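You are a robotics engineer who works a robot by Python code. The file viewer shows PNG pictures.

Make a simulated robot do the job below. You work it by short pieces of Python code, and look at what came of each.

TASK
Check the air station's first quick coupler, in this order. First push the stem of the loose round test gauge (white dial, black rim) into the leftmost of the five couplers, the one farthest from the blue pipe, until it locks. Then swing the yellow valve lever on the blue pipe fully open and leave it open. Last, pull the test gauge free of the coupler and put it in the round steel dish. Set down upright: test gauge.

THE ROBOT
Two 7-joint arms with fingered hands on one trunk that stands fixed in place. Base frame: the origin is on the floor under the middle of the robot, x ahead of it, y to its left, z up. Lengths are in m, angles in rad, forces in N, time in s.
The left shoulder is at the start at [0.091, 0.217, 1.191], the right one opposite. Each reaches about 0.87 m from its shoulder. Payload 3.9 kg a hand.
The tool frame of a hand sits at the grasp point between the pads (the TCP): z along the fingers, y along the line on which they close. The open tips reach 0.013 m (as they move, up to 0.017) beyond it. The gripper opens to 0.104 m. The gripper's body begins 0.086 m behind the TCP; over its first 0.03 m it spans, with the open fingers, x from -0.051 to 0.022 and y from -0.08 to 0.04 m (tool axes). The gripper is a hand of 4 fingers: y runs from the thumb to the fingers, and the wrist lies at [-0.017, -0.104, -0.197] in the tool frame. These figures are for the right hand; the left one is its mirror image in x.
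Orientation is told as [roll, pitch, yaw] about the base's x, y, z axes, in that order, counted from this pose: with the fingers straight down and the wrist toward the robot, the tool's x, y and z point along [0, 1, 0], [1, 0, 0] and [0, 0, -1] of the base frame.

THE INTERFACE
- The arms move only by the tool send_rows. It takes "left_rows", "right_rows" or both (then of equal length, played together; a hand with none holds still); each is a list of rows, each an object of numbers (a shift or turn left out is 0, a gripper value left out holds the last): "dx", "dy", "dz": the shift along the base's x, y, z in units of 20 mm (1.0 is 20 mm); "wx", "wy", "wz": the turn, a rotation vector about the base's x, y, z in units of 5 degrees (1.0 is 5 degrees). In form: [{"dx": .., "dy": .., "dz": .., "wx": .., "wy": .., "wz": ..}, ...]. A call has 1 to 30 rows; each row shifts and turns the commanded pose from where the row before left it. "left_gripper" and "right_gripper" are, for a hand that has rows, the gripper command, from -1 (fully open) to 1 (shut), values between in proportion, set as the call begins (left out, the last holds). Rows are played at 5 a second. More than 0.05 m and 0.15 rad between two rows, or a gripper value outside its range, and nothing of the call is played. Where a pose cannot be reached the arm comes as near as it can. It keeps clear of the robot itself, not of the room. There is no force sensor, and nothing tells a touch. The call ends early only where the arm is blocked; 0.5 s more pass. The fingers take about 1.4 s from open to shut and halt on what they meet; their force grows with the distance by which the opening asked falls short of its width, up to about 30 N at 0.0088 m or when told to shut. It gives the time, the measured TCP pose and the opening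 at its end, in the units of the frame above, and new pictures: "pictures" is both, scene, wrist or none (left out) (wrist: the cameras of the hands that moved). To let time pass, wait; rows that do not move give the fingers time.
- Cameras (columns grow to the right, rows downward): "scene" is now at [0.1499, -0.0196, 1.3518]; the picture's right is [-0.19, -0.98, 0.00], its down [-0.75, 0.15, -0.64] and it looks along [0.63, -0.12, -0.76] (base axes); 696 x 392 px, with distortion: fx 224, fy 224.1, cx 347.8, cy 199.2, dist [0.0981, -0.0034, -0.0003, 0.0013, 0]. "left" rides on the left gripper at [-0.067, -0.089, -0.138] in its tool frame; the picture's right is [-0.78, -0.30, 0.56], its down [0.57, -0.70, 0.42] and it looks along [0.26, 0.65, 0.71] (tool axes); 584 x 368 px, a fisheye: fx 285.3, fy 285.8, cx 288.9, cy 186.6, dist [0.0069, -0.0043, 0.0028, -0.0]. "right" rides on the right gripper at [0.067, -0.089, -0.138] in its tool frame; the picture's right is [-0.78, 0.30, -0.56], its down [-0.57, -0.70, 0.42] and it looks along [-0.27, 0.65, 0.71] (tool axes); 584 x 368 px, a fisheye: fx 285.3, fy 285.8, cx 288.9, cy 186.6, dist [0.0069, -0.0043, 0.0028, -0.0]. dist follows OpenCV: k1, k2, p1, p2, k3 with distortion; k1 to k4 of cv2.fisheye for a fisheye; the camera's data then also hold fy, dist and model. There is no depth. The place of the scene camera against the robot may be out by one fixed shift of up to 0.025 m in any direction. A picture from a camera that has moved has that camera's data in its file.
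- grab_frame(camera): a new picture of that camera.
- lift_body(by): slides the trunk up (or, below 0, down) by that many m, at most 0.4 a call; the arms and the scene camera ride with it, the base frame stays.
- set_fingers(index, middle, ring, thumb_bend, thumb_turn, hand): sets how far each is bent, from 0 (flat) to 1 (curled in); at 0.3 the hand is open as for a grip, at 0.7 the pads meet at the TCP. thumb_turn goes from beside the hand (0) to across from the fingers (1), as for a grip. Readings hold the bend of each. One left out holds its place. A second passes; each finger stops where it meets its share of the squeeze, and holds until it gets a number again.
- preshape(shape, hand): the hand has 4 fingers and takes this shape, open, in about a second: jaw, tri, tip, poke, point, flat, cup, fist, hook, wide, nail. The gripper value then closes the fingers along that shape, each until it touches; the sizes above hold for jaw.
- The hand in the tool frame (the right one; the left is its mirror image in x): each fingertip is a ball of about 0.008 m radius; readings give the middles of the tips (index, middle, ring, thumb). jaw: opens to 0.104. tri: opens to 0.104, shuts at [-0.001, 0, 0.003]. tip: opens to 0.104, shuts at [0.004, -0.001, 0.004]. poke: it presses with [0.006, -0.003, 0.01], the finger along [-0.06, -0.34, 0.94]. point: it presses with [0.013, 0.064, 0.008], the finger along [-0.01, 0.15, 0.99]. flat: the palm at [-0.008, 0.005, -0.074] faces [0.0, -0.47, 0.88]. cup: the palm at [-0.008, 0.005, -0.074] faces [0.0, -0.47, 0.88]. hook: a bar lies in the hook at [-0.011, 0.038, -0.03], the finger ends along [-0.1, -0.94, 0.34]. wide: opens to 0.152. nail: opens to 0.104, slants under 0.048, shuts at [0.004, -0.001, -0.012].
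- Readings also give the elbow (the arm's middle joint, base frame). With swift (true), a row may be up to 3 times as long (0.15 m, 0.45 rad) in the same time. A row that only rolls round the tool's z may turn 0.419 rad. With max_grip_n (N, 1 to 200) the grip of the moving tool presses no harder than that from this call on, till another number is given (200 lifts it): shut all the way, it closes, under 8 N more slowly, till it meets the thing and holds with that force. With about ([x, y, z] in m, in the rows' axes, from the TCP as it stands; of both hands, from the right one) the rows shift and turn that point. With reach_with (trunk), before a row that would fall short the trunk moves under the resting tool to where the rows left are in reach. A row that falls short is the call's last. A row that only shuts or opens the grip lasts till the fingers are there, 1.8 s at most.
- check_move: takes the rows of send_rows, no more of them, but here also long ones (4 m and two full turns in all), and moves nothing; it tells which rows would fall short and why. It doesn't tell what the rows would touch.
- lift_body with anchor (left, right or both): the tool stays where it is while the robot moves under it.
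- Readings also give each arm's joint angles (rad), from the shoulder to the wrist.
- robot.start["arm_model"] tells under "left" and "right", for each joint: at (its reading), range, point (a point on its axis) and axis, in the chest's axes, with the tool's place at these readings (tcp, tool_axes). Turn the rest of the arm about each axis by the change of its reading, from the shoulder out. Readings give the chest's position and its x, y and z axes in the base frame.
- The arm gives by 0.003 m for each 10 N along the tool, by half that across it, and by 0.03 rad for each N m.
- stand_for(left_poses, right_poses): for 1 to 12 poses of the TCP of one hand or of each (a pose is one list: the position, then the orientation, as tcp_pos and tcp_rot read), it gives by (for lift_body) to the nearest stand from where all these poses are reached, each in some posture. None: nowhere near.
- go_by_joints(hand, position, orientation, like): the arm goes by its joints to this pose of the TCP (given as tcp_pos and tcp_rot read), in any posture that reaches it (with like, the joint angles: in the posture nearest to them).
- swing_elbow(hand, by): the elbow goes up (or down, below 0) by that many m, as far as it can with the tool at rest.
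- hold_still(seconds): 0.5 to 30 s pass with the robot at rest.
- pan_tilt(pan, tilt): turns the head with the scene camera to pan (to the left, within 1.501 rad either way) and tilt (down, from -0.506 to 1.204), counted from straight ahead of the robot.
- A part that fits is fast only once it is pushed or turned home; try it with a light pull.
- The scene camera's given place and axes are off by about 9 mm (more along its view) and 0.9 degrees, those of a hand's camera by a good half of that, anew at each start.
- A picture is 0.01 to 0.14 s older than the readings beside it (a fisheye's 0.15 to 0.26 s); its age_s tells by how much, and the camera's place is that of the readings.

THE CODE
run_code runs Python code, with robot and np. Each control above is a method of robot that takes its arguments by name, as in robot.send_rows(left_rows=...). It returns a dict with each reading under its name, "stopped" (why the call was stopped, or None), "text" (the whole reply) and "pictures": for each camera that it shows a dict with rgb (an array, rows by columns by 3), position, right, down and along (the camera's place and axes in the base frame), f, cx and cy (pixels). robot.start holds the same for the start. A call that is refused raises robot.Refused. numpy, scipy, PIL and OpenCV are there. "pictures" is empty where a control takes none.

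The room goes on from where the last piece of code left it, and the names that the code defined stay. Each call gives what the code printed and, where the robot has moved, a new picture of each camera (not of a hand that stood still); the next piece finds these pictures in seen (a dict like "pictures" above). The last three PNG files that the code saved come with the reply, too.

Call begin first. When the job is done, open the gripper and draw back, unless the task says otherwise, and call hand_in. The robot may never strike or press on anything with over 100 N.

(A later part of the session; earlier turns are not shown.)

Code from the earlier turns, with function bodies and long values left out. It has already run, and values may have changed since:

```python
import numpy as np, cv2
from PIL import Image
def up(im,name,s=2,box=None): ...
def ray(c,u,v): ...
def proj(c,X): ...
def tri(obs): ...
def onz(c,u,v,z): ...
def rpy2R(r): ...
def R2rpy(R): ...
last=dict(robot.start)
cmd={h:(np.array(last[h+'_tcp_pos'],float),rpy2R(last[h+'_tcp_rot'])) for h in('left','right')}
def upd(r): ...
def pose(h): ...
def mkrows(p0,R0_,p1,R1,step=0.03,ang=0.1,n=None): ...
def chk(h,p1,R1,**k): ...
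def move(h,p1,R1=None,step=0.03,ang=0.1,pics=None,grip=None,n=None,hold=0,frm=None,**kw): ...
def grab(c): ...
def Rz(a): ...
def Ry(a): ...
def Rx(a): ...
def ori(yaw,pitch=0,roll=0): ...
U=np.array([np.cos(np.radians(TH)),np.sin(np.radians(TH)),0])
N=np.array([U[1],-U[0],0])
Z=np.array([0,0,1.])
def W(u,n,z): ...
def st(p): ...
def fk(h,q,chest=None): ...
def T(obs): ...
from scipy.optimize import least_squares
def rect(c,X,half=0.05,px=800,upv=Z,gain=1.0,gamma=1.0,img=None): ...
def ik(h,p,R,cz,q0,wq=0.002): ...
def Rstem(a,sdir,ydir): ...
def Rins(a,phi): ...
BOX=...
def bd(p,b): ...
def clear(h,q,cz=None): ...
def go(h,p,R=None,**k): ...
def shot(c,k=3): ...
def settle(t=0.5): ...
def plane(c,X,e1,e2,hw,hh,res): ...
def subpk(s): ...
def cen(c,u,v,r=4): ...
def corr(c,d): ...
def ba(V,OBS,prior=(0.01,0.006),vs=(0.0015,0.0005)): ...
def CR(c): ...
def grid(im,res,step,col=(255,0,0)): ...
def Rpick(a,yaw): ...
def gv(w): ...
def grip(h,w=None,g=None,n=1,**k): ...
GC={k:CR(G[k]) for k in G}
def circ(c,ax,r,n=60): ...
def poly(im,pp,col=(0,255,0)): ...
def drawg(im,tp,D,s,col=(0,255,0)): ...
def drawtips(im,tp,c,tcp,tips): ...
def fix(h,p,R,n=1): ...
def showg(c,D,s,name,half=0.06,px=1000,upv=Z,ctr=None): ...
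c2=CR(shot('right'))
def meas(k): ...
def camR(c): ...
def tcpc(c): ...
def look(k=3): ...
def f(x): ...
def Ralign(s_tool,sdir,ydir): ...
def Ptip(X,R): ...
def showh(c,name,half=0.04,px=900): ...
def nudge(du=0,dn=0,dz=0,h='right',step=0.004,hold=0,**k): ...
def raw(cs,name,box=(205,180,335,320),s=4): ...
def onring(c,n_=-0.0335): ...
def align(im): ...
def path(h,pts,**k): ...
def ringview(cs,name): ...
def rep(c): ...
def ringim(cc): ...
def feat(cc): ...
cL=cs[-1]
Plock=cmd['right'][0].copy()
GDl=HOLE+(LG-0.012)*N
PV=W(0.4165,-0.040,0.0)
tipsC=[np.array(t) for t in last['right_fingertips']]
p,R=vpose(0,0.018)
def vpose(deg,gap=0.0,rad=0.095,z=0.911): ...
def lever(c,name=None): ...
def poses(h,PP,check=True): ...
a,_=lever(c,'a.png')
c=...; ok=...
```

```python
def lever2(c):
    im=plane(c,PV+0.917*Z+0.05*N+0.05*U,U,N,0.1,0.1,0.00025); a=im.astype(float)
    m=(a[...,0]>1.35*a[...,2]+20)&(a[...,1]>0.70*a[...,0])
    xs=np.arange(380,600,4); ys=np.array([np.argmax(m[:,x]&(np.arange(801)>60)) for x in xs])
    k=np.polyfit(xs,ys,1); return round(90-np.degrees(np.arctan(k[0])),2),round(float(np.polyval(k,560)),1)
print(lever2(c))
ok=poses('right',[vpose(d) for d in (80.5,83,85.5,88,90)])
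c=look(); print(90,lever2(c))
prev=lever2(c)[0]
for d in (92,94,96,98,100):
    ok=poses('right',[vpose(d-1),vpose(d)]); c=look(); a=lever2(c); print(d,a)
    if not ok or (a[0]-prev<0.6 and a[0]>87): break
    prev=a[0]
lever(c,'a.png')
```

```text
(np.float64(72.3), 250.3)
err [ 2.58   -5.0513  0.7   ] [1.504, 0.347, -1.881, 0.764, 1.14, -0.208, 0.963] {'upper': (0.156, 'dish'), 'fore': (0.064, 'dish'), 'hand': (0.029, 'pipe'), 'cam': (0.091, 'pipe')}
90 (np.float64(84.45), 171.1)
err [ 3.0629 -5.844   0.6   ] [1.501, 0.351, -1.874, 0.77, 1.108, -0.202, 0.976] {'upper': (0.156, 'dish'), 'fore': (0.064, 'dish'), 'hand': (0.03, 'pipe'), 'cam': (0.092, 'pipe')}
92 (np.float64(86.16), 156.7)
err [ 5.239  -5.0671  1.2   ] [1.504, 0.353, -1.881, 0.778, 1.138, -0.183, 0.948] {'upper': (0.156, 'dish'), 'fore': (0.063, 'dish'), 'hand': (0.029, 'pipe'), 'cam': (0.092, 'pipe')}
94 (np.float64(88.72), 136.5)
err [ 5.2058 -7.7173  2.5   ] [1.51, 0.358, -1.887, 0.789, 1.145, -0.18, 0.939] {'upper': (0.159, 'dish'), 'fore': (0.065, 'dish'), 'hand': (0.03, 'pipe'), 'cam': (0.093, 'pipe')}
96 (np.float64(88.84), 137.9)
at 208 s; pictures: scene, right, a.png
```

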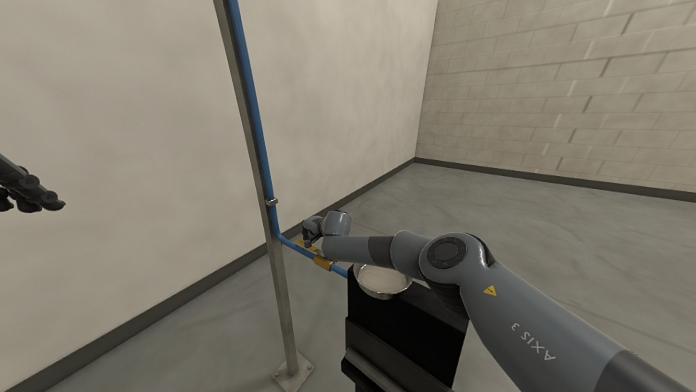

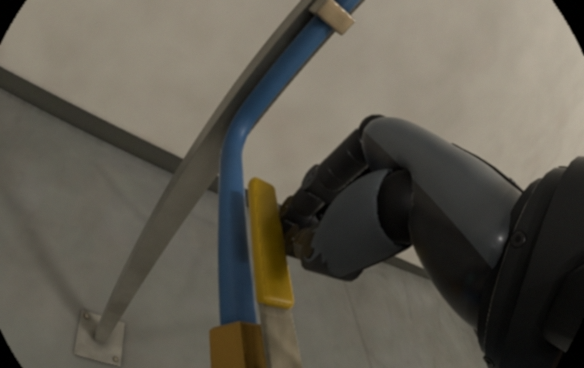

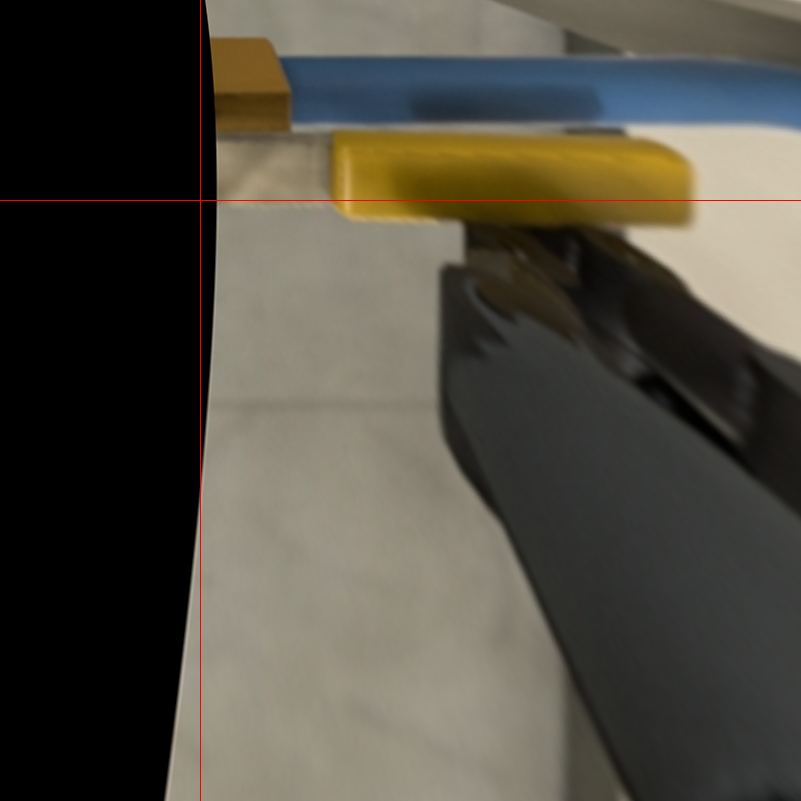

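```python
p,R=vpose(90,0.02); move('right',p,R,step=0.005)
go('right',p+0.09*Z-0.02*U,R,step=0.02)
go('right',W(0.42,0.06,1.03),ori(10,-10))
c=look(); print(st(c['position']),lever2(c),lever(c,'a.png'))
```

```text
right at [ 0.8457 -0.0011  0.9112] rpy [-0.004 -0.349  0.438] err mm [-0.7 -0.9  0.2] deg [-0.2  -0.09  0.02] w 0.0003 q [1.506, 0.271, -1.861, 0.613, 1.553, -0.216, 0.532] elb [0.3741, -0.1873, 1.1511]
right at [ 0.8311 -0.0125  1.0043] rpy [-0.004 -0.351  0.438] err mm [-1.1  1.8  3.3] deg [-0.15 -0.19  0.02] w 0.0003 q [1.712, 0.527, -1.953, 1.002, 1.349, -0.251, 0.871] elb [0.3777, -0.2438, 1.2318]
  clear {'upper': (0.23, 'dish'), 'fore': (0.143, 'dish'), 'hand': (0.12, 'pipe'), 'cam': (0.139, 'dish')}
right at [ 0.8275 -0.1038  1.0302] rpy [ 0.003 -0.176  0.17 ] err mm [-0.7 -2.1  0.2] deg [ 0.18 -0.05 -0.23] w 0.0003 q [1.772, 0.63, -1.901, 1.016, 1.552, -0.578, 0.785] elb [0.3703, -0.2672, 1.2549]
  clear {'upper': (0.262, 'dish'), 'fore': (0.194, 'dish'), 'hand': (0.137, 'dish'), 'cam': (0.173, 'dish')}
[ 0.3634 -0.0611  1.151 ] (np.float64(89.96), 160.0) (np.float64(90.1407755877591), 25577)
at 213 s; pictures: scene, right, a.png
```

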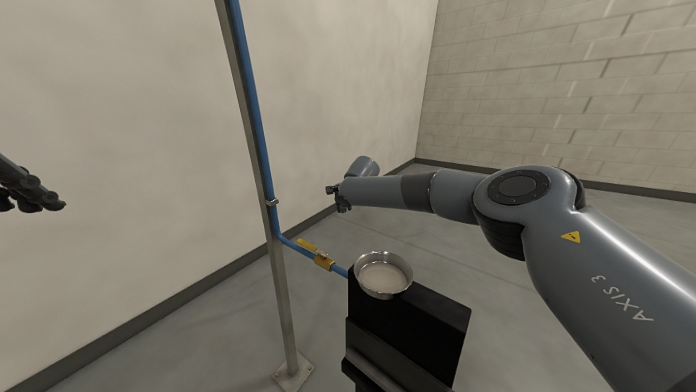

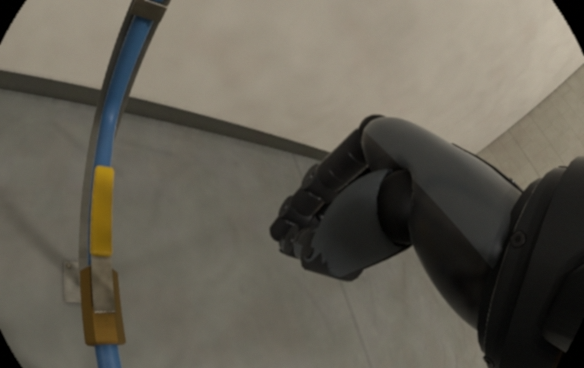

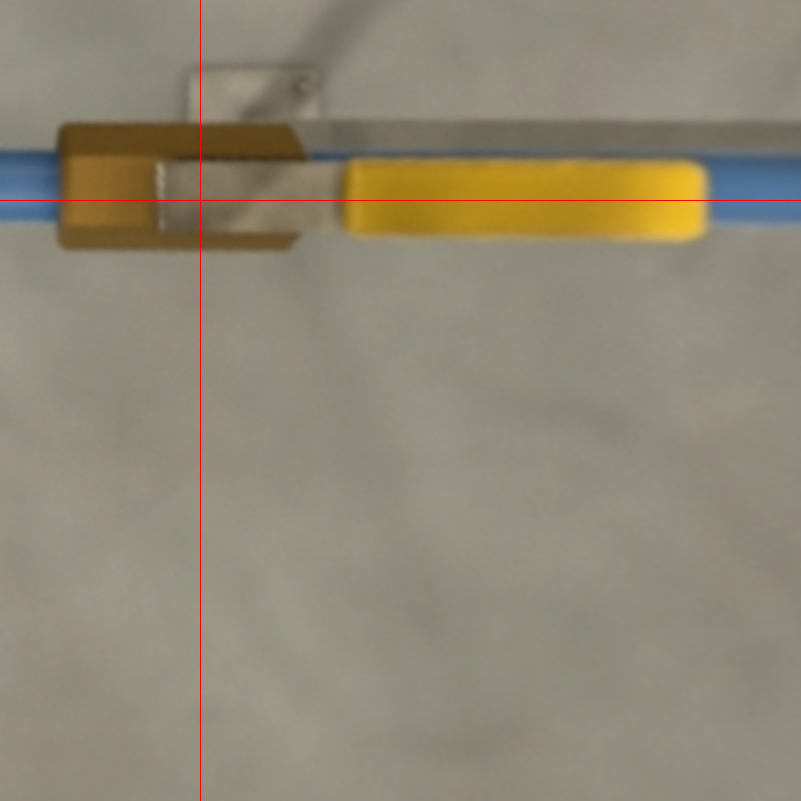

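```python
grip('right',0.086,n=2); upd(robot.preshape(shape='tri',hand='right')); grip('right',0.086)
DVW={}
for k,p,R in [('a',W(0.24,0.04,1.08),ori(0,0)),('b',W(0.17,0.02,1.08),ori(-10,5))]:
    if go('right',p,R) is not None: DVW[k]=look()
DVW['c']=GC['d']; DVW['d']=c2
DC=W(0.2,-0.045,0.95)
ims=[rect(DVW[k],DC,0.09,700,gain=1.4,gamma=0.8)[0] for k in DVW]
Image.fromarray(np.vstack([np.hstack(ims[:2]),np.hstack(ims[2:4])])).save('a.png')
```

```text
w 0.0856 [0.37, 0.37, 0.37, 0.38, 0.98] [[0.0108, 0.0499, 0.0035], [-0.0113, 0.0509, 0.0045], [-0.0341, 0.0497, -0.0001], [0.0001, -0.0519, 0.0037]] None
w 0.0851 [0.38, 0.38, 0.96, 0.38, 0.99] [[0.0106, 0.0475, 0.0055], [-0.0103, 0.05, 0.0039], [-0.0298, -0.0063, -0.0546], [0.0001, -0.0464, 0.0037]] None
right at [ 0.6853 -0.2173  1.0798] rpy [ 0.002 -0.004 -0.005] err mm [-1.5 -2.4 -0.2] deg [ 0.11 -0.23 -0.29] w 0.0863 q [2.07, 1.199, -2.054, 1.738, 1.518, -0.805, 1.011] elb [0.2726, -0.3907, 1.3383]
  clear {'upper': (0.352, 'desk'), 'fore': (0.264, 'dish'), 'hand': (0.149, 'dish'), 'cam': (0.221, 'dish')}
right at [ 0.6239 -0.2514  1.0804] rpy [ 0.005  0.086 -0.175] err mm [ 0.7 -1.2  0.4] deg [ 0.27 -0.12 -0.05] w 0.0863 q [2.169, 1.365, -2.112, 1.932, 1.52, -0.965, 1.152] elb [0.2326, -0.42, 1.3445]
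  clear {'upper': (0.335, 'desk'), 'fore': (0.274, 'dish'), 'hand': (0.149, 'dish'), 'cam': (0.229, 'dish')}
at 220 s; pictures: scene, right, a.png
```

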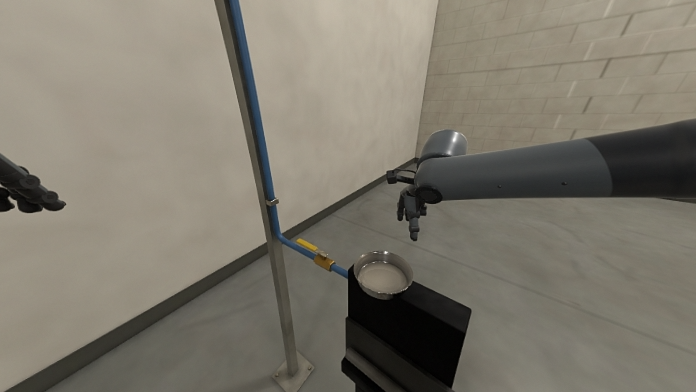

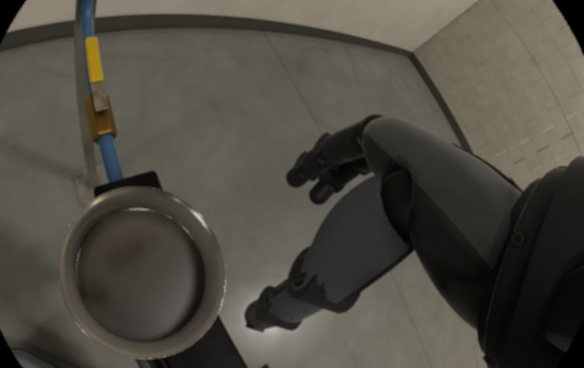

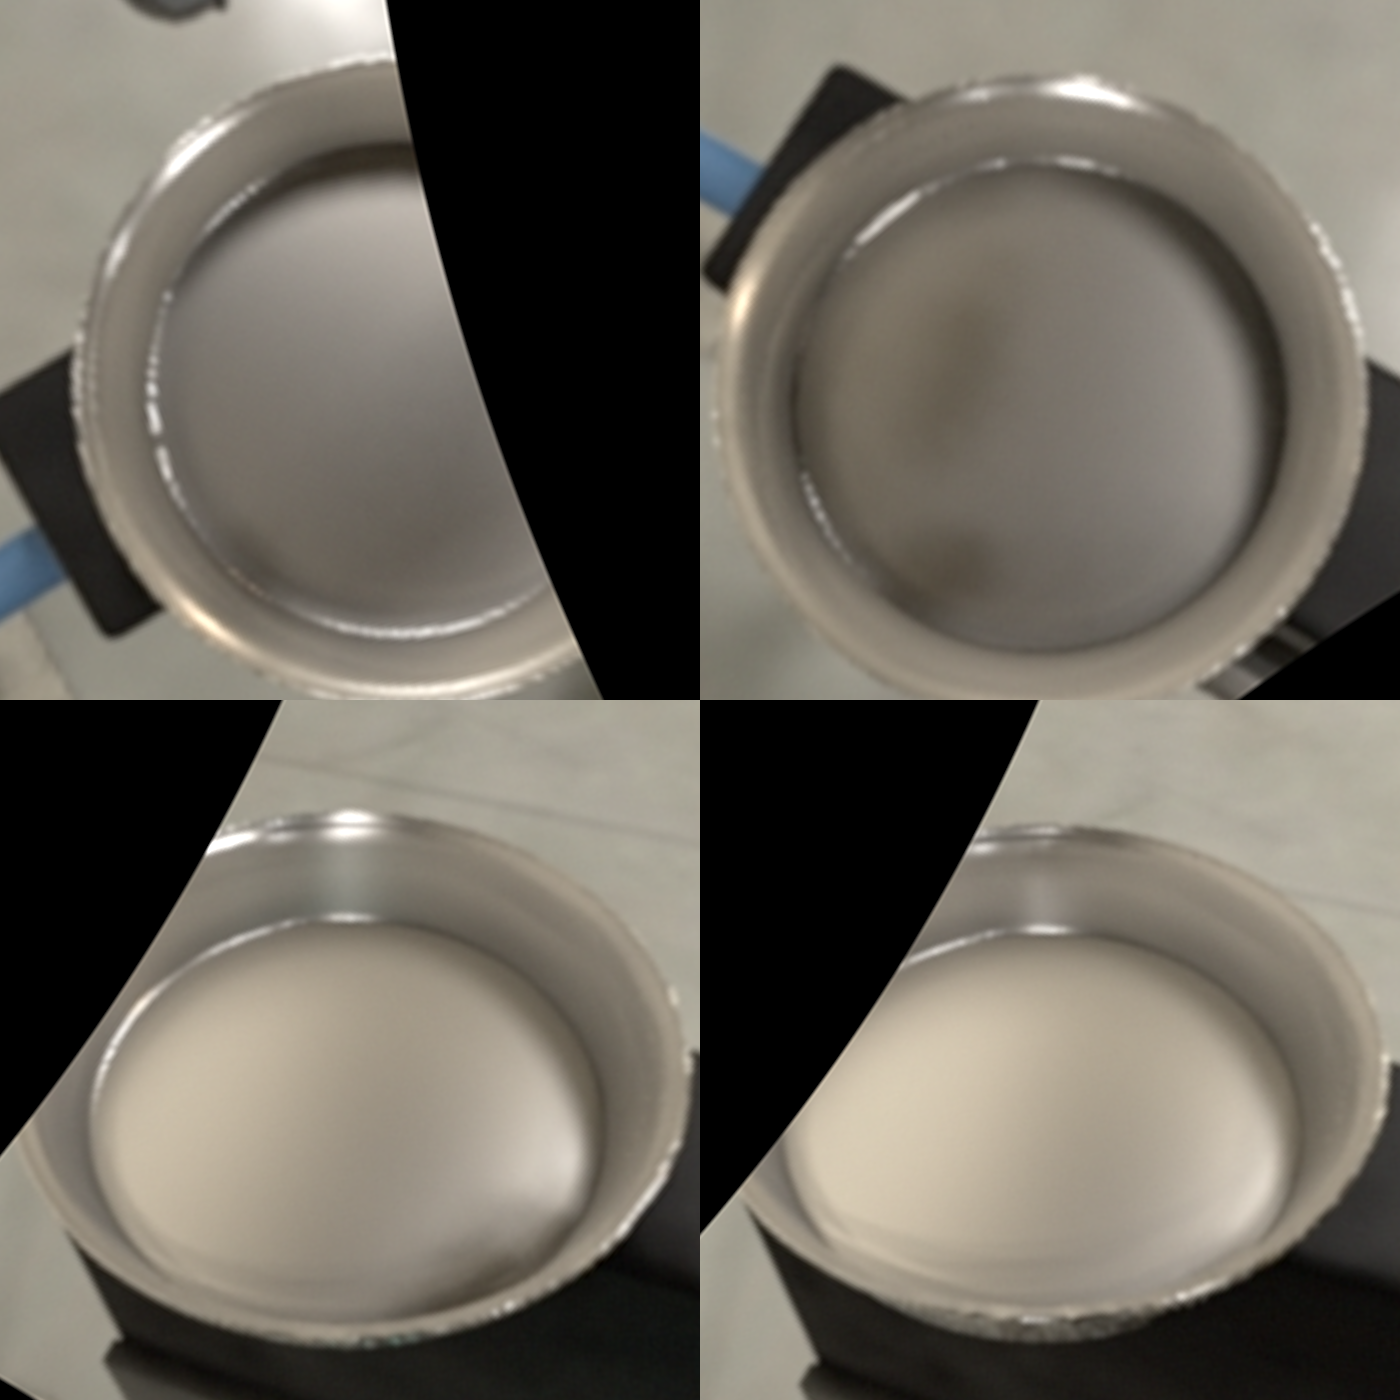

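```python
TD={k:rect(DVW[k],DC,0.09,700)[2] for k in DVW}
rim={'a':[(370,56),(200,122),(100,265),(73,400),(130,570),(230,655),(520,688)],'b':[(380,74),(550,150),(655,310),(660,450),(545,660),(12,410),(60,220),(190,108)],
'c':[(350,110),(500,142),(620,220),(690,350),(660,490),(505,612),(350,640),(150,585),(30,460)],'d':[(330,124),(500,150),(620,230),(688,370),(660,490),(500,598),(200,600),(60,510)]}
flo={'a':[(240,198),(165,300),(152,400),(180,510),(270,600),(400,634),(520,605)],'b':[(370,162),(190,215),(97,400),(120,520),(340,655),(530,580),(587,400),(520,240)],
'c':[(345,218),(230,243),(140,305),(92,420),(500,255),(605,410),(570,525)],'d':[(345,230),(230,252),(500,270),(603,430),(570,525),(88,430)]}
def fitc(d):
    def f(x): return [np.hypot(*(onz(DVW[k],*TD[k](*p),x[2])[:2]-x[:2]))-x[3] for k in d for p in d[k]]
    s=least_squares(f,np.r_[DC,0.07]); print(st(s.x[:3]),s.x[3],np.std(s.fun)); return s.x
RIM=fitc(rim); FLO=fitc(flo)
BOX['dish']=([0.125,-0.125,0.93],[0.285,0.035,0.972])
ok=go('right',W(-0.05,0.03,1.10),ori(-25,5))
ok=ok and go('right',W(-0.17,0.04,1.05),ori(-45,35))
if ok:
    r=upd(robot.lift_body(by=-0.2)); cmd['left']=pose('left'); cmd['right']=pose('right'); print(last['chest position'],st(pose('right')[0]))
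    ok=go('right',W(-0.2,0.06,0.76),Rins(42,-60))
    ok=ok and go('right',Plock+0.05*N+0.03*Z,Rins(35,-60))
    c=look(); showg(c,GDl,-N,'a.png',half=0.05,px=800,upv=Z); cF=c
```

```text
[ 0.1959 -0.0572  0.9775] 0.07484003688700719 0.0011108550908712003
[ 0.1954 -0.0581  0.9505] 0.062542874559412 0.0009095715354918412
right at [ 0.4744 -0.4118  1.1013] rpy [ 0.003  0.088 -0.44 ] err mm [-0.3  1.1  1.3] deg [ 0.17 -0.03 -0.23] w 0.0863 q [2.244, 2.128, -2.068, 2.307, 1.344, -1.34, 1.038] elb [0.0572, -0.499, 1.2465]
  clear {'upper': (0.291, 'desk'), 'fore': (0.282, 'desk'), 'hand': (0.217, 'box'), 'cam': (0.277, 'dish')}
right at [ 0.3978 -0.5063  1.0513] rpy [ 0.     0.609 -0.79 ] err mm [ 0.9 -1.5  1.3] deg [-0.08 -0.08 -0.26] w 0.0863 q [2.178, 2.128, -2.101, 1.92, 1.724, -1.616, 0.939] elb [0.0548, -0.5016, 1.2429]
  clear {'upper': (0.292, 'desk'), 'fore': (0.215, 'desk'), 'hand': (0.184, 'desk'), 'cam': (0.279, 'box')}
[-0.0011, -0.0006, 0.9701] [-0.1707  0.0413  0.852 ]
right at [ 0.3905 -0.5395  0.7576] rpy [0.837 1.045 0.784] err mm [ 0.7  0.6 -2.4] deg [ 0.07 -0.1  -0.04] w 0.0863 q [1.539, 1.361, -2.091, 1.014, 2.36, -1.801, -0.401] elb [0.2532, -0.4503, 1.0388]
  clear {'upper': (0.192, 'box'), 'fore': (0.154, 'box'), 'hand': (0.108, 'gauge'), 'cam': (0.137, 'box')}
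right at [ 0.3781 -0.5419  0.687 ] rpy [0.958 1.048 0.786] err mm [-0.4  0.6 -2.8] deg [-0.07 -0.01  0.13] w 0.0863 q [1.281, 1.229, -2.005, 0.78, 2.45, -1.785, -0.449] elb [0.2728, -0.4468, 0.9795]
  clear {'upper': (0.156, 'rail'), 'fore': (0.138, 'rail'), 'hand': (0.07, 'gauge'), 'cam': (0.158, 'box')}
at 232 s; pictures: scene, right, left, a.png
```

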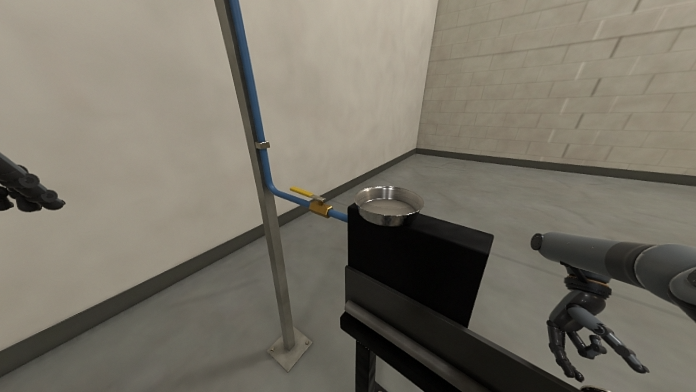

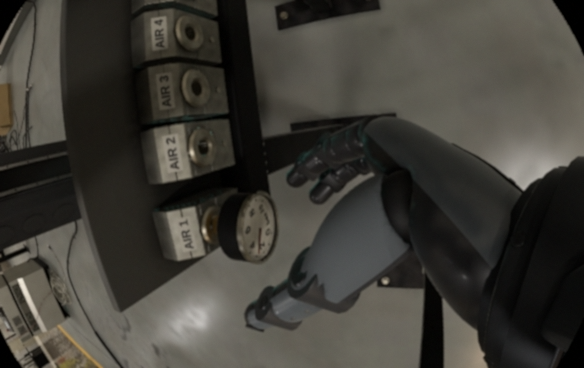

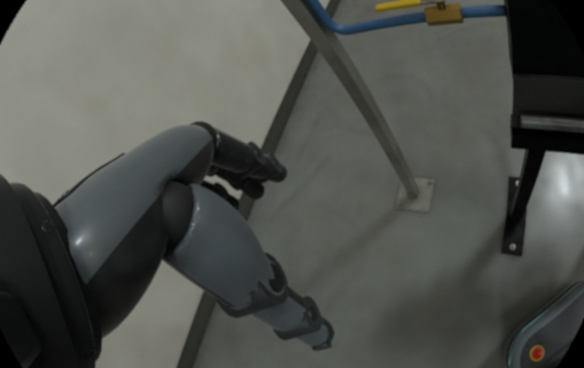

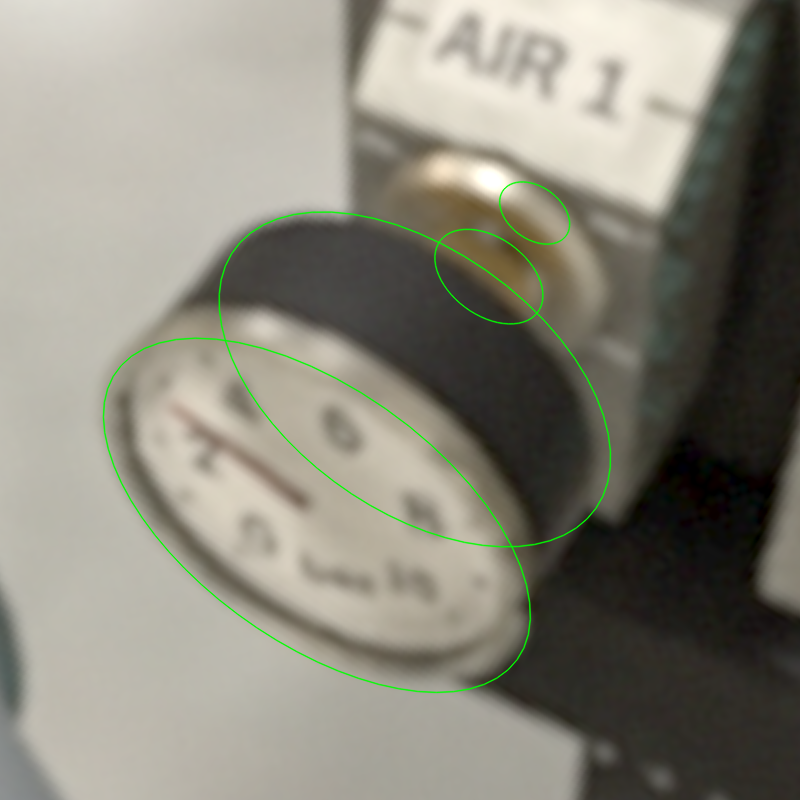

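```python
RI2=Rins(30,-60)
D_want=np.array([-0.0062,-0.0002,-0.0062])   # dial centre in the tool frame, about 1 mm deeper in the grip than before
Pg2=GDl-RI2@D_want; print(st(Pg2),st(Plock))
def camerr(P_):
    c=look(); return c,(st(c['tcp'][0])-st(P_))*1000
go('right',Pg2+0.03*N,RI2,step=0.01,ang=0.04)
c,e=camerr(Pg2+0.03*N); print(e,align(onring(c)))
go('right',Pg2+0.012*N-(e[0]*U+e[2]*Z)/1000,RI2,step=0.006)
c,e=camerr(Pg2+0.012*N); print(e,align(onring(c)))
nudge(-e[0]*0.6,-12,-e[2]*0.6,step=0.004)
c,e=camerr(Pg2); print(e,align(onring(c)))
showg(c,GDl,-N,'a.png',half=0.05,px=800,upv=N); raw([cL,c],'b.png'); cG=c
```

```text
[-0.2134  0.004   0.6587] [-0.2096  0.0037  0.6598]
right at [ 0.362  -0.5298  0.658 ] rpy [1.046 1.045 0.781] err mm [ 0.1  1.5 -0.7] deg [ 0.06 -0.11 -0.19] w 0.0863 q [1.196, 1.225, -1.972, 0.785, 2.508, -1.754, -0.412] elb [0.2644, -0.4474, 0.962]
  clear {'upper': (0.14, 'rail'), 'fore': (0.114, 'rail'), 'hand': (0.05, 'gauge'), 'cam': (0.128, 'gauge')}
[ 0.9327 -0.1847 -1.6146] (np.float64(-6.294940292835236), np.float64(1.8452032655477524), np.float32(0.9849131))
right at [ 0.3486 -0.5186  0.6584] rpy [1.046 1.046 0.784] err mm [ 0.   0.6 -1.9] deg [ 0.02 -0.07 -0.02] w 0.0863 q [1.244, 1.319, -2.0, 0.974, 2.496, -1.682, -0.358] elb [0.2522, -0.4642, 0.9803]
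  clear {'upper': (0.16, 'rail'), 'fore': (0.119, 'rail'), 'hand': (0.031, 'gauge'), 'cam': (0.116, 'gauge')}
[-1.2895  0.8245 -0.6829] (np.float64(5.001166180707514), np.float64(-3.7659663558006287), np.float32(0.9796657))
right at [ 0.3396 -0.5092  0.6587] rpy [1.044 1.045 0.784] err mm [-1.  1. -2.] deg [ 0.02 -0.15  0.08] w 0.0863 q [1.271, 1.374, -2.011, 1.079, 2.484, -1.646, -0.323] elb [0.2406, -0.4688, 0.9964]
[-0.2298  1.2313  0.0441] (np.float64(-9.042041637003422), np.float64(-1.9004371166229248), np.float32(0.96752435))
at 236 s; pictures: scene, right, a.png, b.png
```

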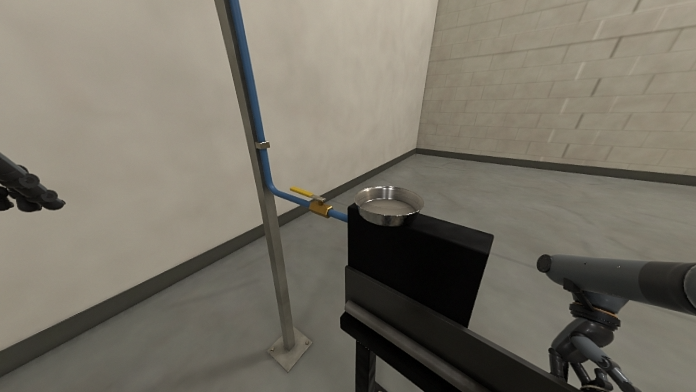

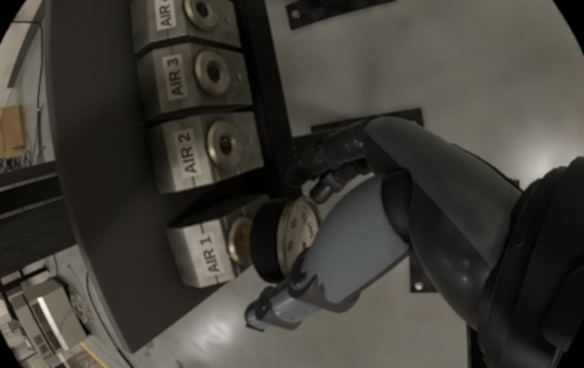

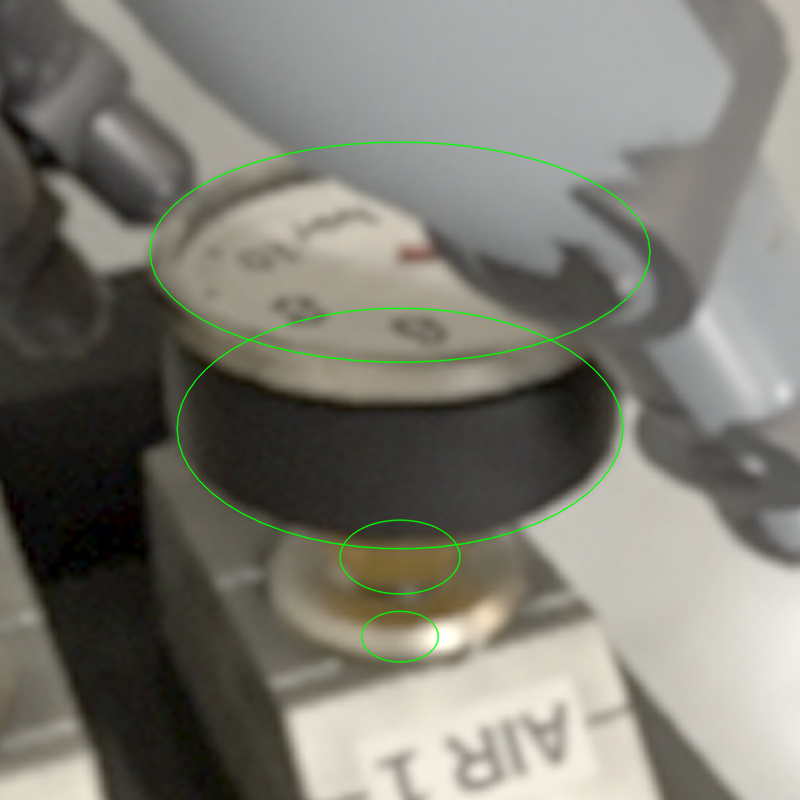

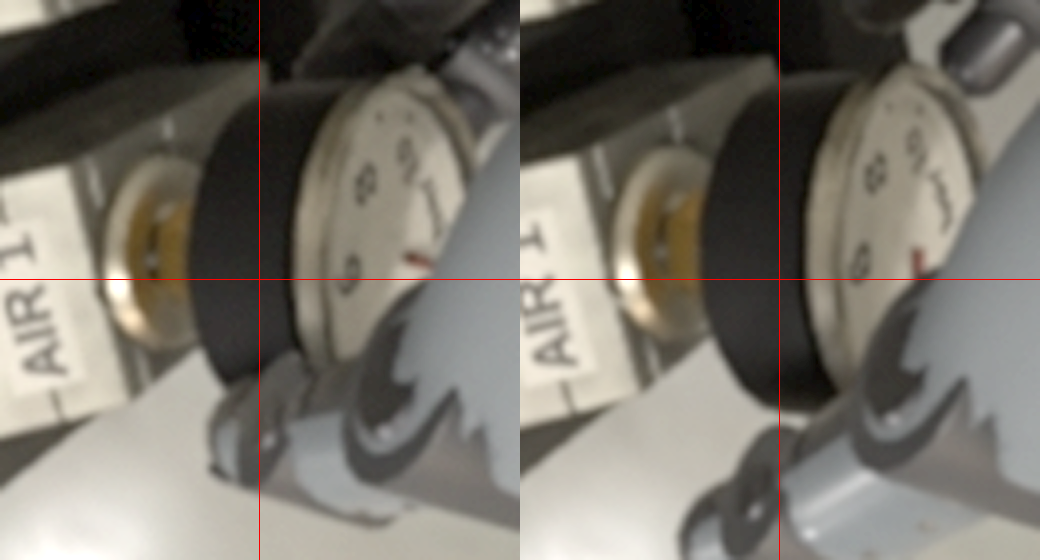

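```python
nudge(0,-1.5,0)
grip('right',g=1,n=5,max_grip_n=5); settle(0.8)
grip('right',g=1,n=3,max_grip_n=200); settle(1.0)
cH=look(); print(last['right_width'],last['right_fingertips'])
pH,RH=cH['tcp']; D2=RH.T@(GDl-pH); s2=RH.T@(-N); print(D2,s2)
cs=[cH]
for i in range(5):
    p=cmd['right'][0]; path('right',[p+0.0015*N,p+0.003*N]); c=look(2); cs.append(c)
    mv=(c['tcp'][0]-pH)@N*1000; print((i+1)*3,'moved',round(mv,1),last['right_width'],last['right_fingertips'])
    if mv>4: break
raw([cs[0],cs[-2],cs[-1]],'a.png')
```

```text
right at [ 0.3394 -0.5091  0.6611] rpy [1.047 1.045 0.784] err mm [-0.2  0.   0.4] deg [ 0.08 -0.09 -0.07] w 0.0863 q [1.276, 1.381, -2.012, 1.091, 2.482, -1.642, -0.318] elb [0.2414, -0.4676, 0.9972]
w 0.0495 [0.51, 0.51, 1.0, 0.51, 1.0] [[0.0103, 0.0323, 0.0041], [-0.011, 0.0328, 0.0038], [-0.0297, -0.006, -0.0614], [0.0002, -0.0345, 0.0029]] None
w 0.0429 [0.52, 0.52, 1.0, 0.6, 1.0] [[0.0098, 0.031, 0.0038], [-0.0111, 0.0312, 0.0045], [-0.0303, -0.0038, -0.0636], [0.0, -0.0329, 0.003]] None
0.0423 [[0.0098, 0.031, 0.0038], [-0.0111, 0.0312, 0.0045], [-0.0303, -0.0038, -0.0636], [0.0002, -0.0329, 0.0023]]
[-0.0069  0.0009 -0.0064] [ 0.498  -0.0016  0.8672]
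3 moved -0.4 0.0416 [[0.0098, 0.031, 0.0038], [-0.0111, 0.0312, 0.0045], [-0.0303, -0.0038, -0.0636], [0.0002, -0.0329, 0.0023]]
6 moved 0.7 0.0415 [[0.0098, 0.031, 0.0038], [-0.0111, 0.0312, 0.0045], [-0.0303, -0.0038, -0.0636], [0.0015, -0.0327, 0.0037]]
9 moved 9.2 0.0412 [[0.0098, 0.031, 0.0038], [-0.0111, 0.0312, 0.0045], [-0.0303, -0.0038, -0.0636], [-0.0002, -0.0317, 0.0032]]
at 247 s; pictures: scene, right, a.png
```

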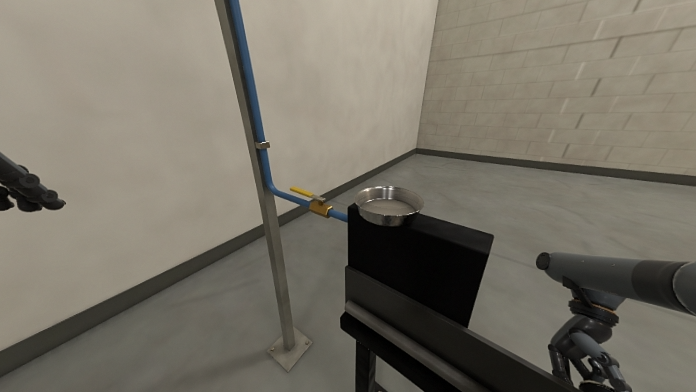

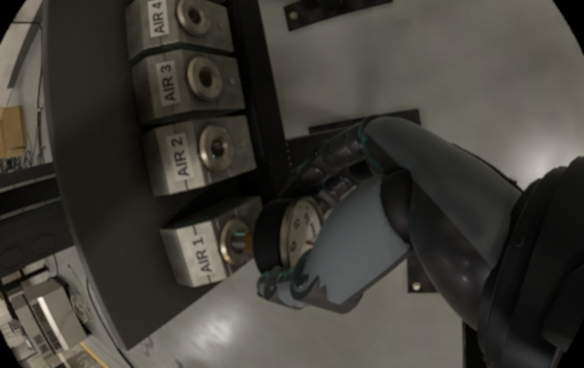

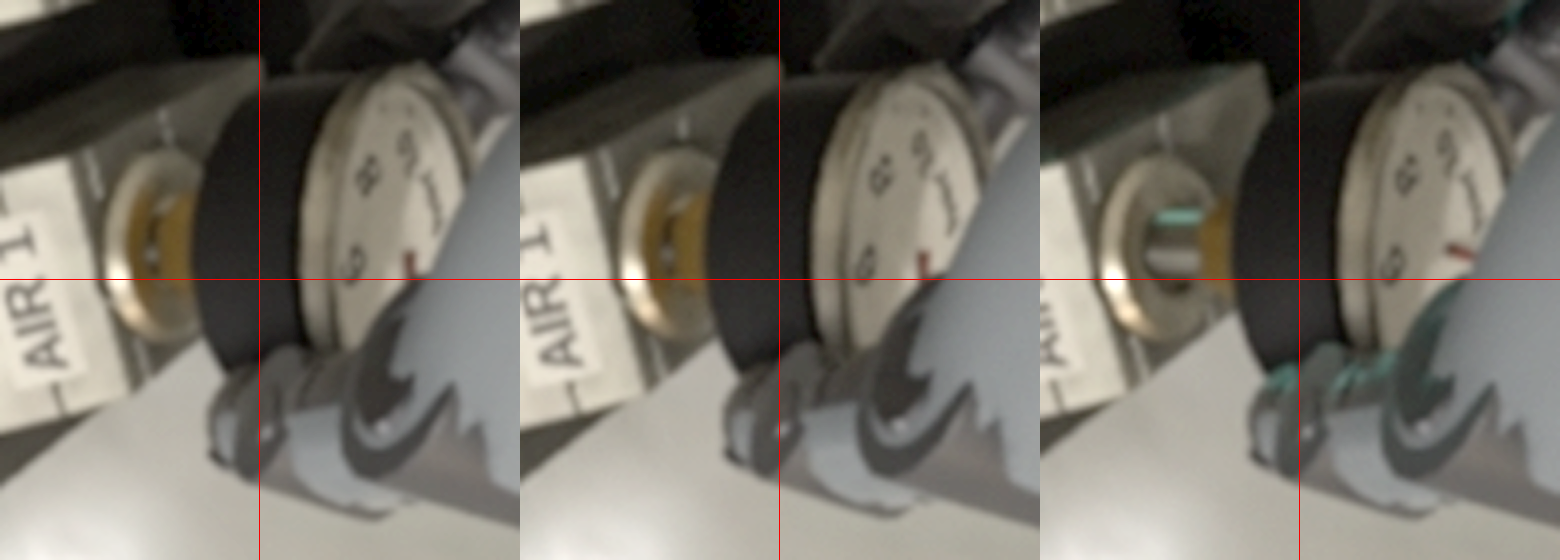

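```python
p=cmd['right'][0]; path('right',[p+d*N for d in (0.002,0.004,0.007,0.011,0.016,0.022,0.028)])
cI=look(); print(last['right_width'],last['right_fingertips'])
ok=go('right',cmd['right'][0]+0.01*N+0.03*Z,Rins(35,-60),step=0.015)
ok=ok and go('right',W(-0.2,0.06,0.76),Rins(42,-60),step=0.02)
ok=ok and go('right',W(-0.17,0.04,0.85),ori(-45,35),step=0.02,ang=0.07)
if ok:
    r=upd(robot.lift_body(by=0.28)); cmd['left']=pose('left'); cmd['right']=pose('right'); print(last['chest position'],st(pose('right')[0]))
    ok=go('right',W(-0.05,0.0,1.10),Rpick(30,-45),step=0.02,ang=0.07)
cJ=look(); raw([cH,cI,cJ],'a.png'); print(last['right_width'],last['right_fingertips'])
```

```text
0.0412 [[0.0098, 0.031, 0.0038], [-0.0111, 0.0312, 0.0045], [-0.0303, -0.0038, -0.0636], [-0.0002, -0.0317, 0.0032]]
right at [ 0.3727 -0.5421  0.6889] rpy [0.956 1.049 0.785] err mm [-0.1  0.3 -1.8] deg [-0.15 -0.01  0.17] w 0.0412 q [1.292, 1.265, -1.998, 0.84, 2.436, -1.768, -0.433] elb [0.2647, -0.4509, 0.9868]
  clear {'upper': (0.163, 'rail'), 'fore': (0.141, 'rail'), 'hand': (0.066, 'gauge'), 'cam': (0.157, 'box')}
right at [ 0.3914 -0.5408  0.7569] rpy [0.847 1.044 0.793] err mm [ 1.6 -0.7 -3.1] deg [ 0.32  0.06 -0.02] w 0.0412 q [1.497, 1.363, -2.026, 0.998, 2.335, -1.819, -0.394] elb [0.2524, -0.4558, 1.0346]
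  clear {'upper': (0.192, 'box'), 'fore': (0.156, 'box'), 'hand': (0.109, 'gauge'), 'cam': (0.14, 'box')}
right at [ 0.3973 -0.5045  0.8509] rpy [-0.002  0.609 -0.787] err mm [0.4 0.3 0.9] deg [-0.14 -0.01 -0.03] w 0.0412 q [1.993, 2.114, -1.946, 1.939, 1.759, -1.576, 0.941] elb [0.0532, -0.4955, 1.0555]
  clear {'upper': (0.263, 'desk'), 'fore': (0.162, 'desk'), 'hand': (0.154, 'box'), 'cam': (0.109, 'box')}
[0.0009, -0.0003, 1.2477] [-0.1686  0.0392  1.129 ]
right at [ 0.4534 -0.3909  1.1009] rpy [-0.52  -0.001 -0.785] err mm [-0.   0.8  0.9] deg [ 0.11 -0.19  0.02] w 0.0409 q [1.869, 1.656, -1.984, 2.344, 1.127, -1.766, 1.597] elb [0.178, -0.4732, 1.3687]
  clear {'upper': (0.321, 'desk'), 'fore': (0.274, 'dish'), 'hand': (0.203, 'box'), 'cam': (0.189, 'dish')}
0.0409 [[0.0098, 0.031, 0.0038], [-0.0114, 0.0312, 0.0039], [-0.0303, -0.0038, -0.0636], [0.0008, -0.0333, 0.003]]
at 263 s; pictures: scene, right, left, a.png
```

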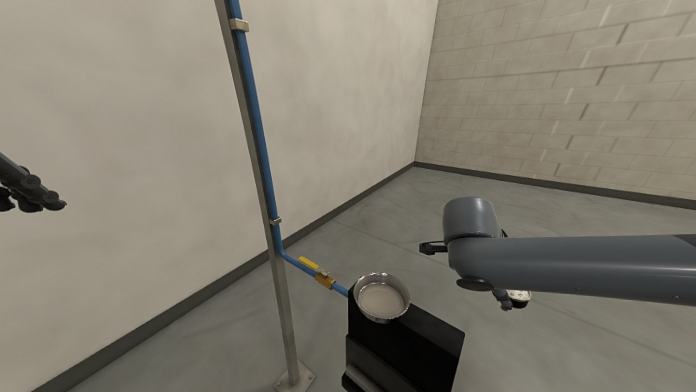

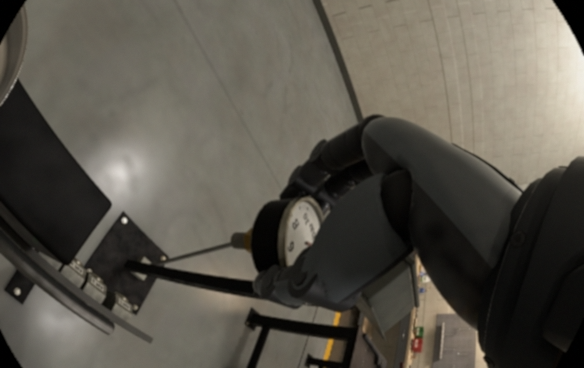

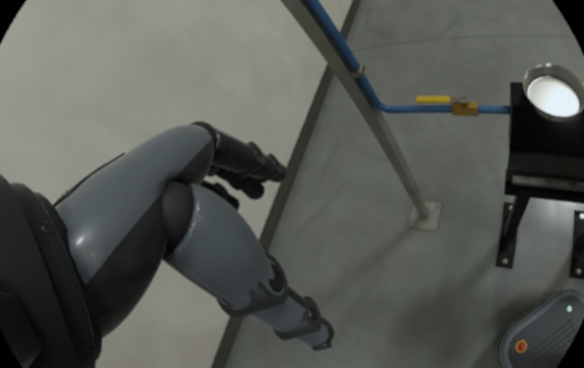

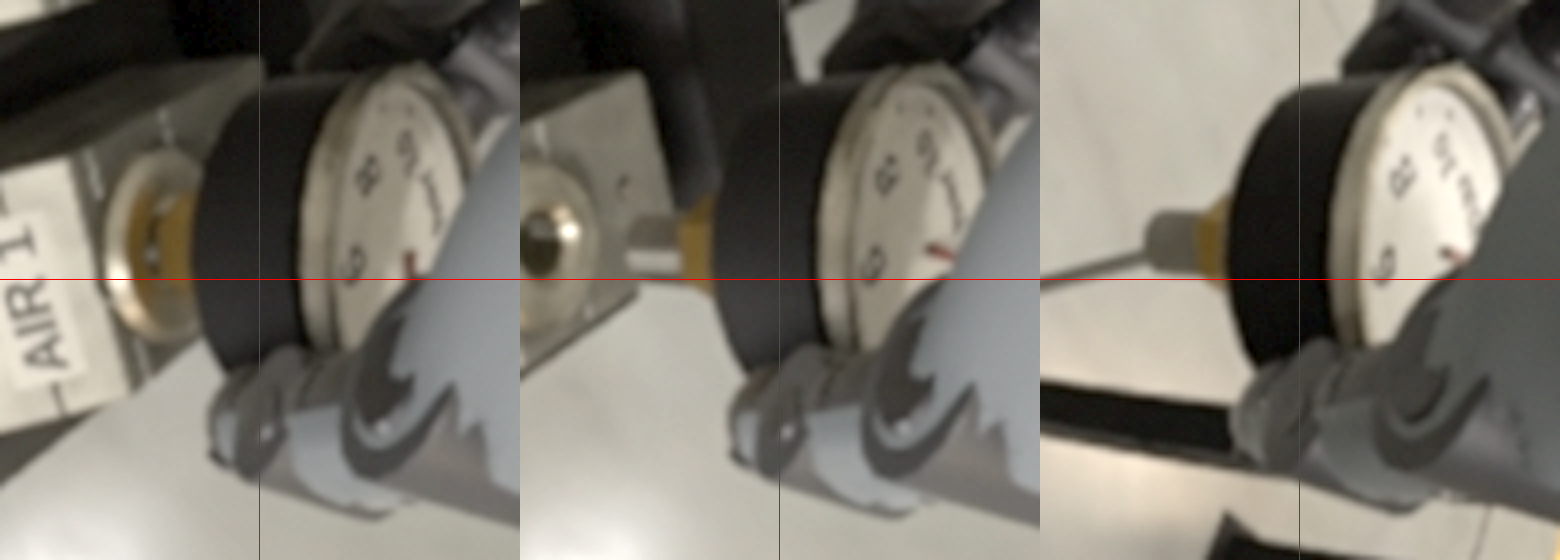

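```python
BOX.pop('gauge')
ok=go('left',W(0.33,-0.36,1.15),ori(0,0))
ok=ok and go('left',W(0.15,-0.26,1.01),ori(-45,-30))
M2={}
def meas2(k):
    settle(); l=shot('left'); r=CR(shot('right')); r['tcp']=tcpc(r); M2[k]=(l,r)
if ok:
    for k,yaw in (('a',-110),('b',-65),('c',-20)):
        if go('right',W(0.03,-0.04,1.06),Rpick(30,yaw),ang=0.08): meas2(k)
    ims=[];TL2={}
    for k in M2:
        l,r=M2[k]; p,R=r['tcp']; D=p+R@D2
        im,tp,TL2[k]=rect(l,D-0.03*Z,0.04,520,upv=Z,gain=1.3,gamma=0.7); ims.append(im); print(k,np.degrees(R@s2)[:2])
    Image.fromarray(np.hstack(ims)).save('a.png')
```

```text
left at [0.4661 0.1327 1.1476] rpy [-0.001 -0.001  0.   ] err mm [-1.5  1.1 -2.4] deg [-0.06 -0.06 -0.  ] w 0.1038 q [-0.342, 2.522, 0.613, 2.1, -1.33, 0.792, -2.068] elb [0.152, 0.3846, 1.476]
  clear {'upper': (0.583, 'dish'), 'fore': (0.446, 'dish'), 'hand': (0.318, 'dish'), 'cam': (0.371, 'dish')}
NOT MOVED: left hand would fall short: row 7, 8, 9, 10 (row 7: joint 1, 2 at its end (1 is at the shoulder); short by 0.017 m and 0.07 rad; another posture of the arm reaches the last pose; with reach_with the robot looks for a place from which the rows are in reach)
left fingertips at the last pose, as now bent (base frame): [[0.441, -0.112, 1.037], [0.459, -0.097, 1.037], [0.474, -0.078, 1.04], [0.376, -0.03, 0.979]]
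at 265 s; pictures: scene, left
```

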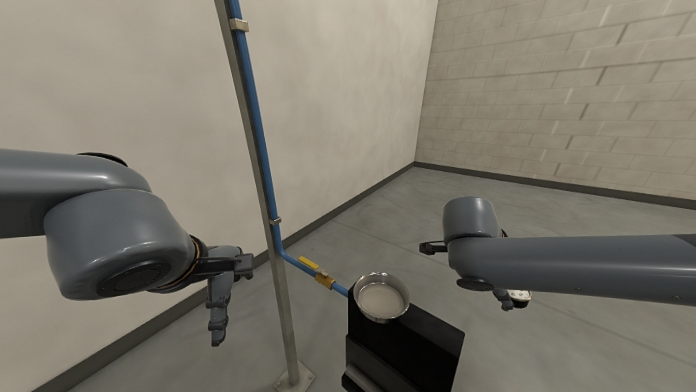

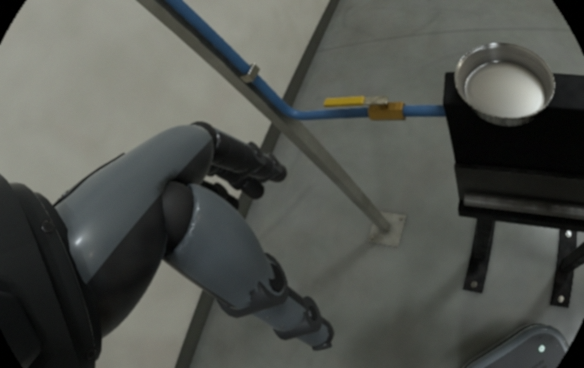

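```python
try:
    r=upd(robot.go_by_joints(hand='left',position=[float(x) for x in W(0.33,-0.36,1.15)],orientation=[0.,0.,0.],like=[1.086,1.326,-0.63,2.199,-1.901,1.557,-2.082]))
    print(r['stopped'],last['left_joint angles'],last['left_tcp_pos']); cmd['left']=pose('left')
except robot.Refused as e: print(e)
ok=go('left',W(0.16,-0.25,1.0),ori(-45,-30))
if ok:
    for k,yaw in (('a',-110),('b',-65),('c',-20)):
        if go('right',W(0.03,-0.04,1.06),Rpick(30,yaw),ang=0.08): meas2(k)
    ims=[];TL2={}
    for k in M2:
        l,r=M2[k]; p,R=r['tcp']; D=p+R@D2
        im,tp,TL2[k]=rect(l,D-0.03*Z,0.04,520,upv=Z,gain=1.3,gamma=0.7); ims.append(im); print(k,np.degrees(R@s2)[:2])
    Image.fromarray(np.hstack(ims)).save('a.png')
```

```text
None [1.117, 1.333, -0.667, 2.197, -1.895, 1.55, -2.066] [0.4667, 0.1317, 1.1489]
left at [ 0.4227 -0.0672  0.9993] rpy [ 0.    -0.524 -0.788] err mm [-2.5 -0.8 -0.7] deg [-0.02 -0.02 -0.15] w 0.1038 q [0.766, 0.969, -1.018, 2.347, -2.852, 0.794, -2.175] elb [0.2615, 0.4212, 1.1438]
  clear {'upper': (0.55, 'dish'), 'fore': (0.302, 'dish'), 'hand': (0.152, 'dish'), 'cam': (0.263, 'dish')}
right at [ 0.4831 -0.3069  1.0592] rpy [-0.524 -0.008 -1.915] err mm [ 1.4 -0.1 -0.8] deg [-0.42  0.18  0.28] w 0.041 q [1.881, 1.082, -2.028, 1.665, 2.068, -1.923, 2.464] elb [0.306, -0.3745, 1.3782]
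  clear {'upper': (0.389, 'desk'), 'fore': (0.221, 'dish'), 'hand': (0.136, 'dish'), 'cam': (0.143, 'dish')}
right at [ 0.4826 -0.3075  1.0599] rpy [-0.522 -0.007 -1.134] err mm [ 0.9 -0.7 -0.1] deg [-0.32 -0.25  0.03] w 0.0407 q [1.97, 1.168, -2.098, 2.058, 1.576, -1.765, 2.049] elb [0.284, -0.389, 1.4007]
  clear {'upper': (0.389, 'desk'), 'fore': (0.221, 'dish'), 'hand': (0.132, 'dish'), 'cam': (0.144, 'dish')}
right at [ 0.483  -0.3058  1.0586] rpy [-0.524  0.    -0.349] err mm [ 1.3  1.  -1.4] deg [-0.02  0.01  0.  ] w 0.0407 q [1.962, 1.461, -2.183, 2.423, 0.932, -1.518, 1.564] elb [0.2221, -0.4495, 1.3844]
  clear {'upper': (0.343, 'desk'), 'fore': (0.233, 'dish'), 'hand': (0.136, 'dish'), 'cam': (0.152, 'dish')}
a [-0.1633 -0.2898]
b [ 0.0135 -0.2232]
c [-0.1365  0.055 ]
at 281 s; pictures: scene, right, left, a.png
```

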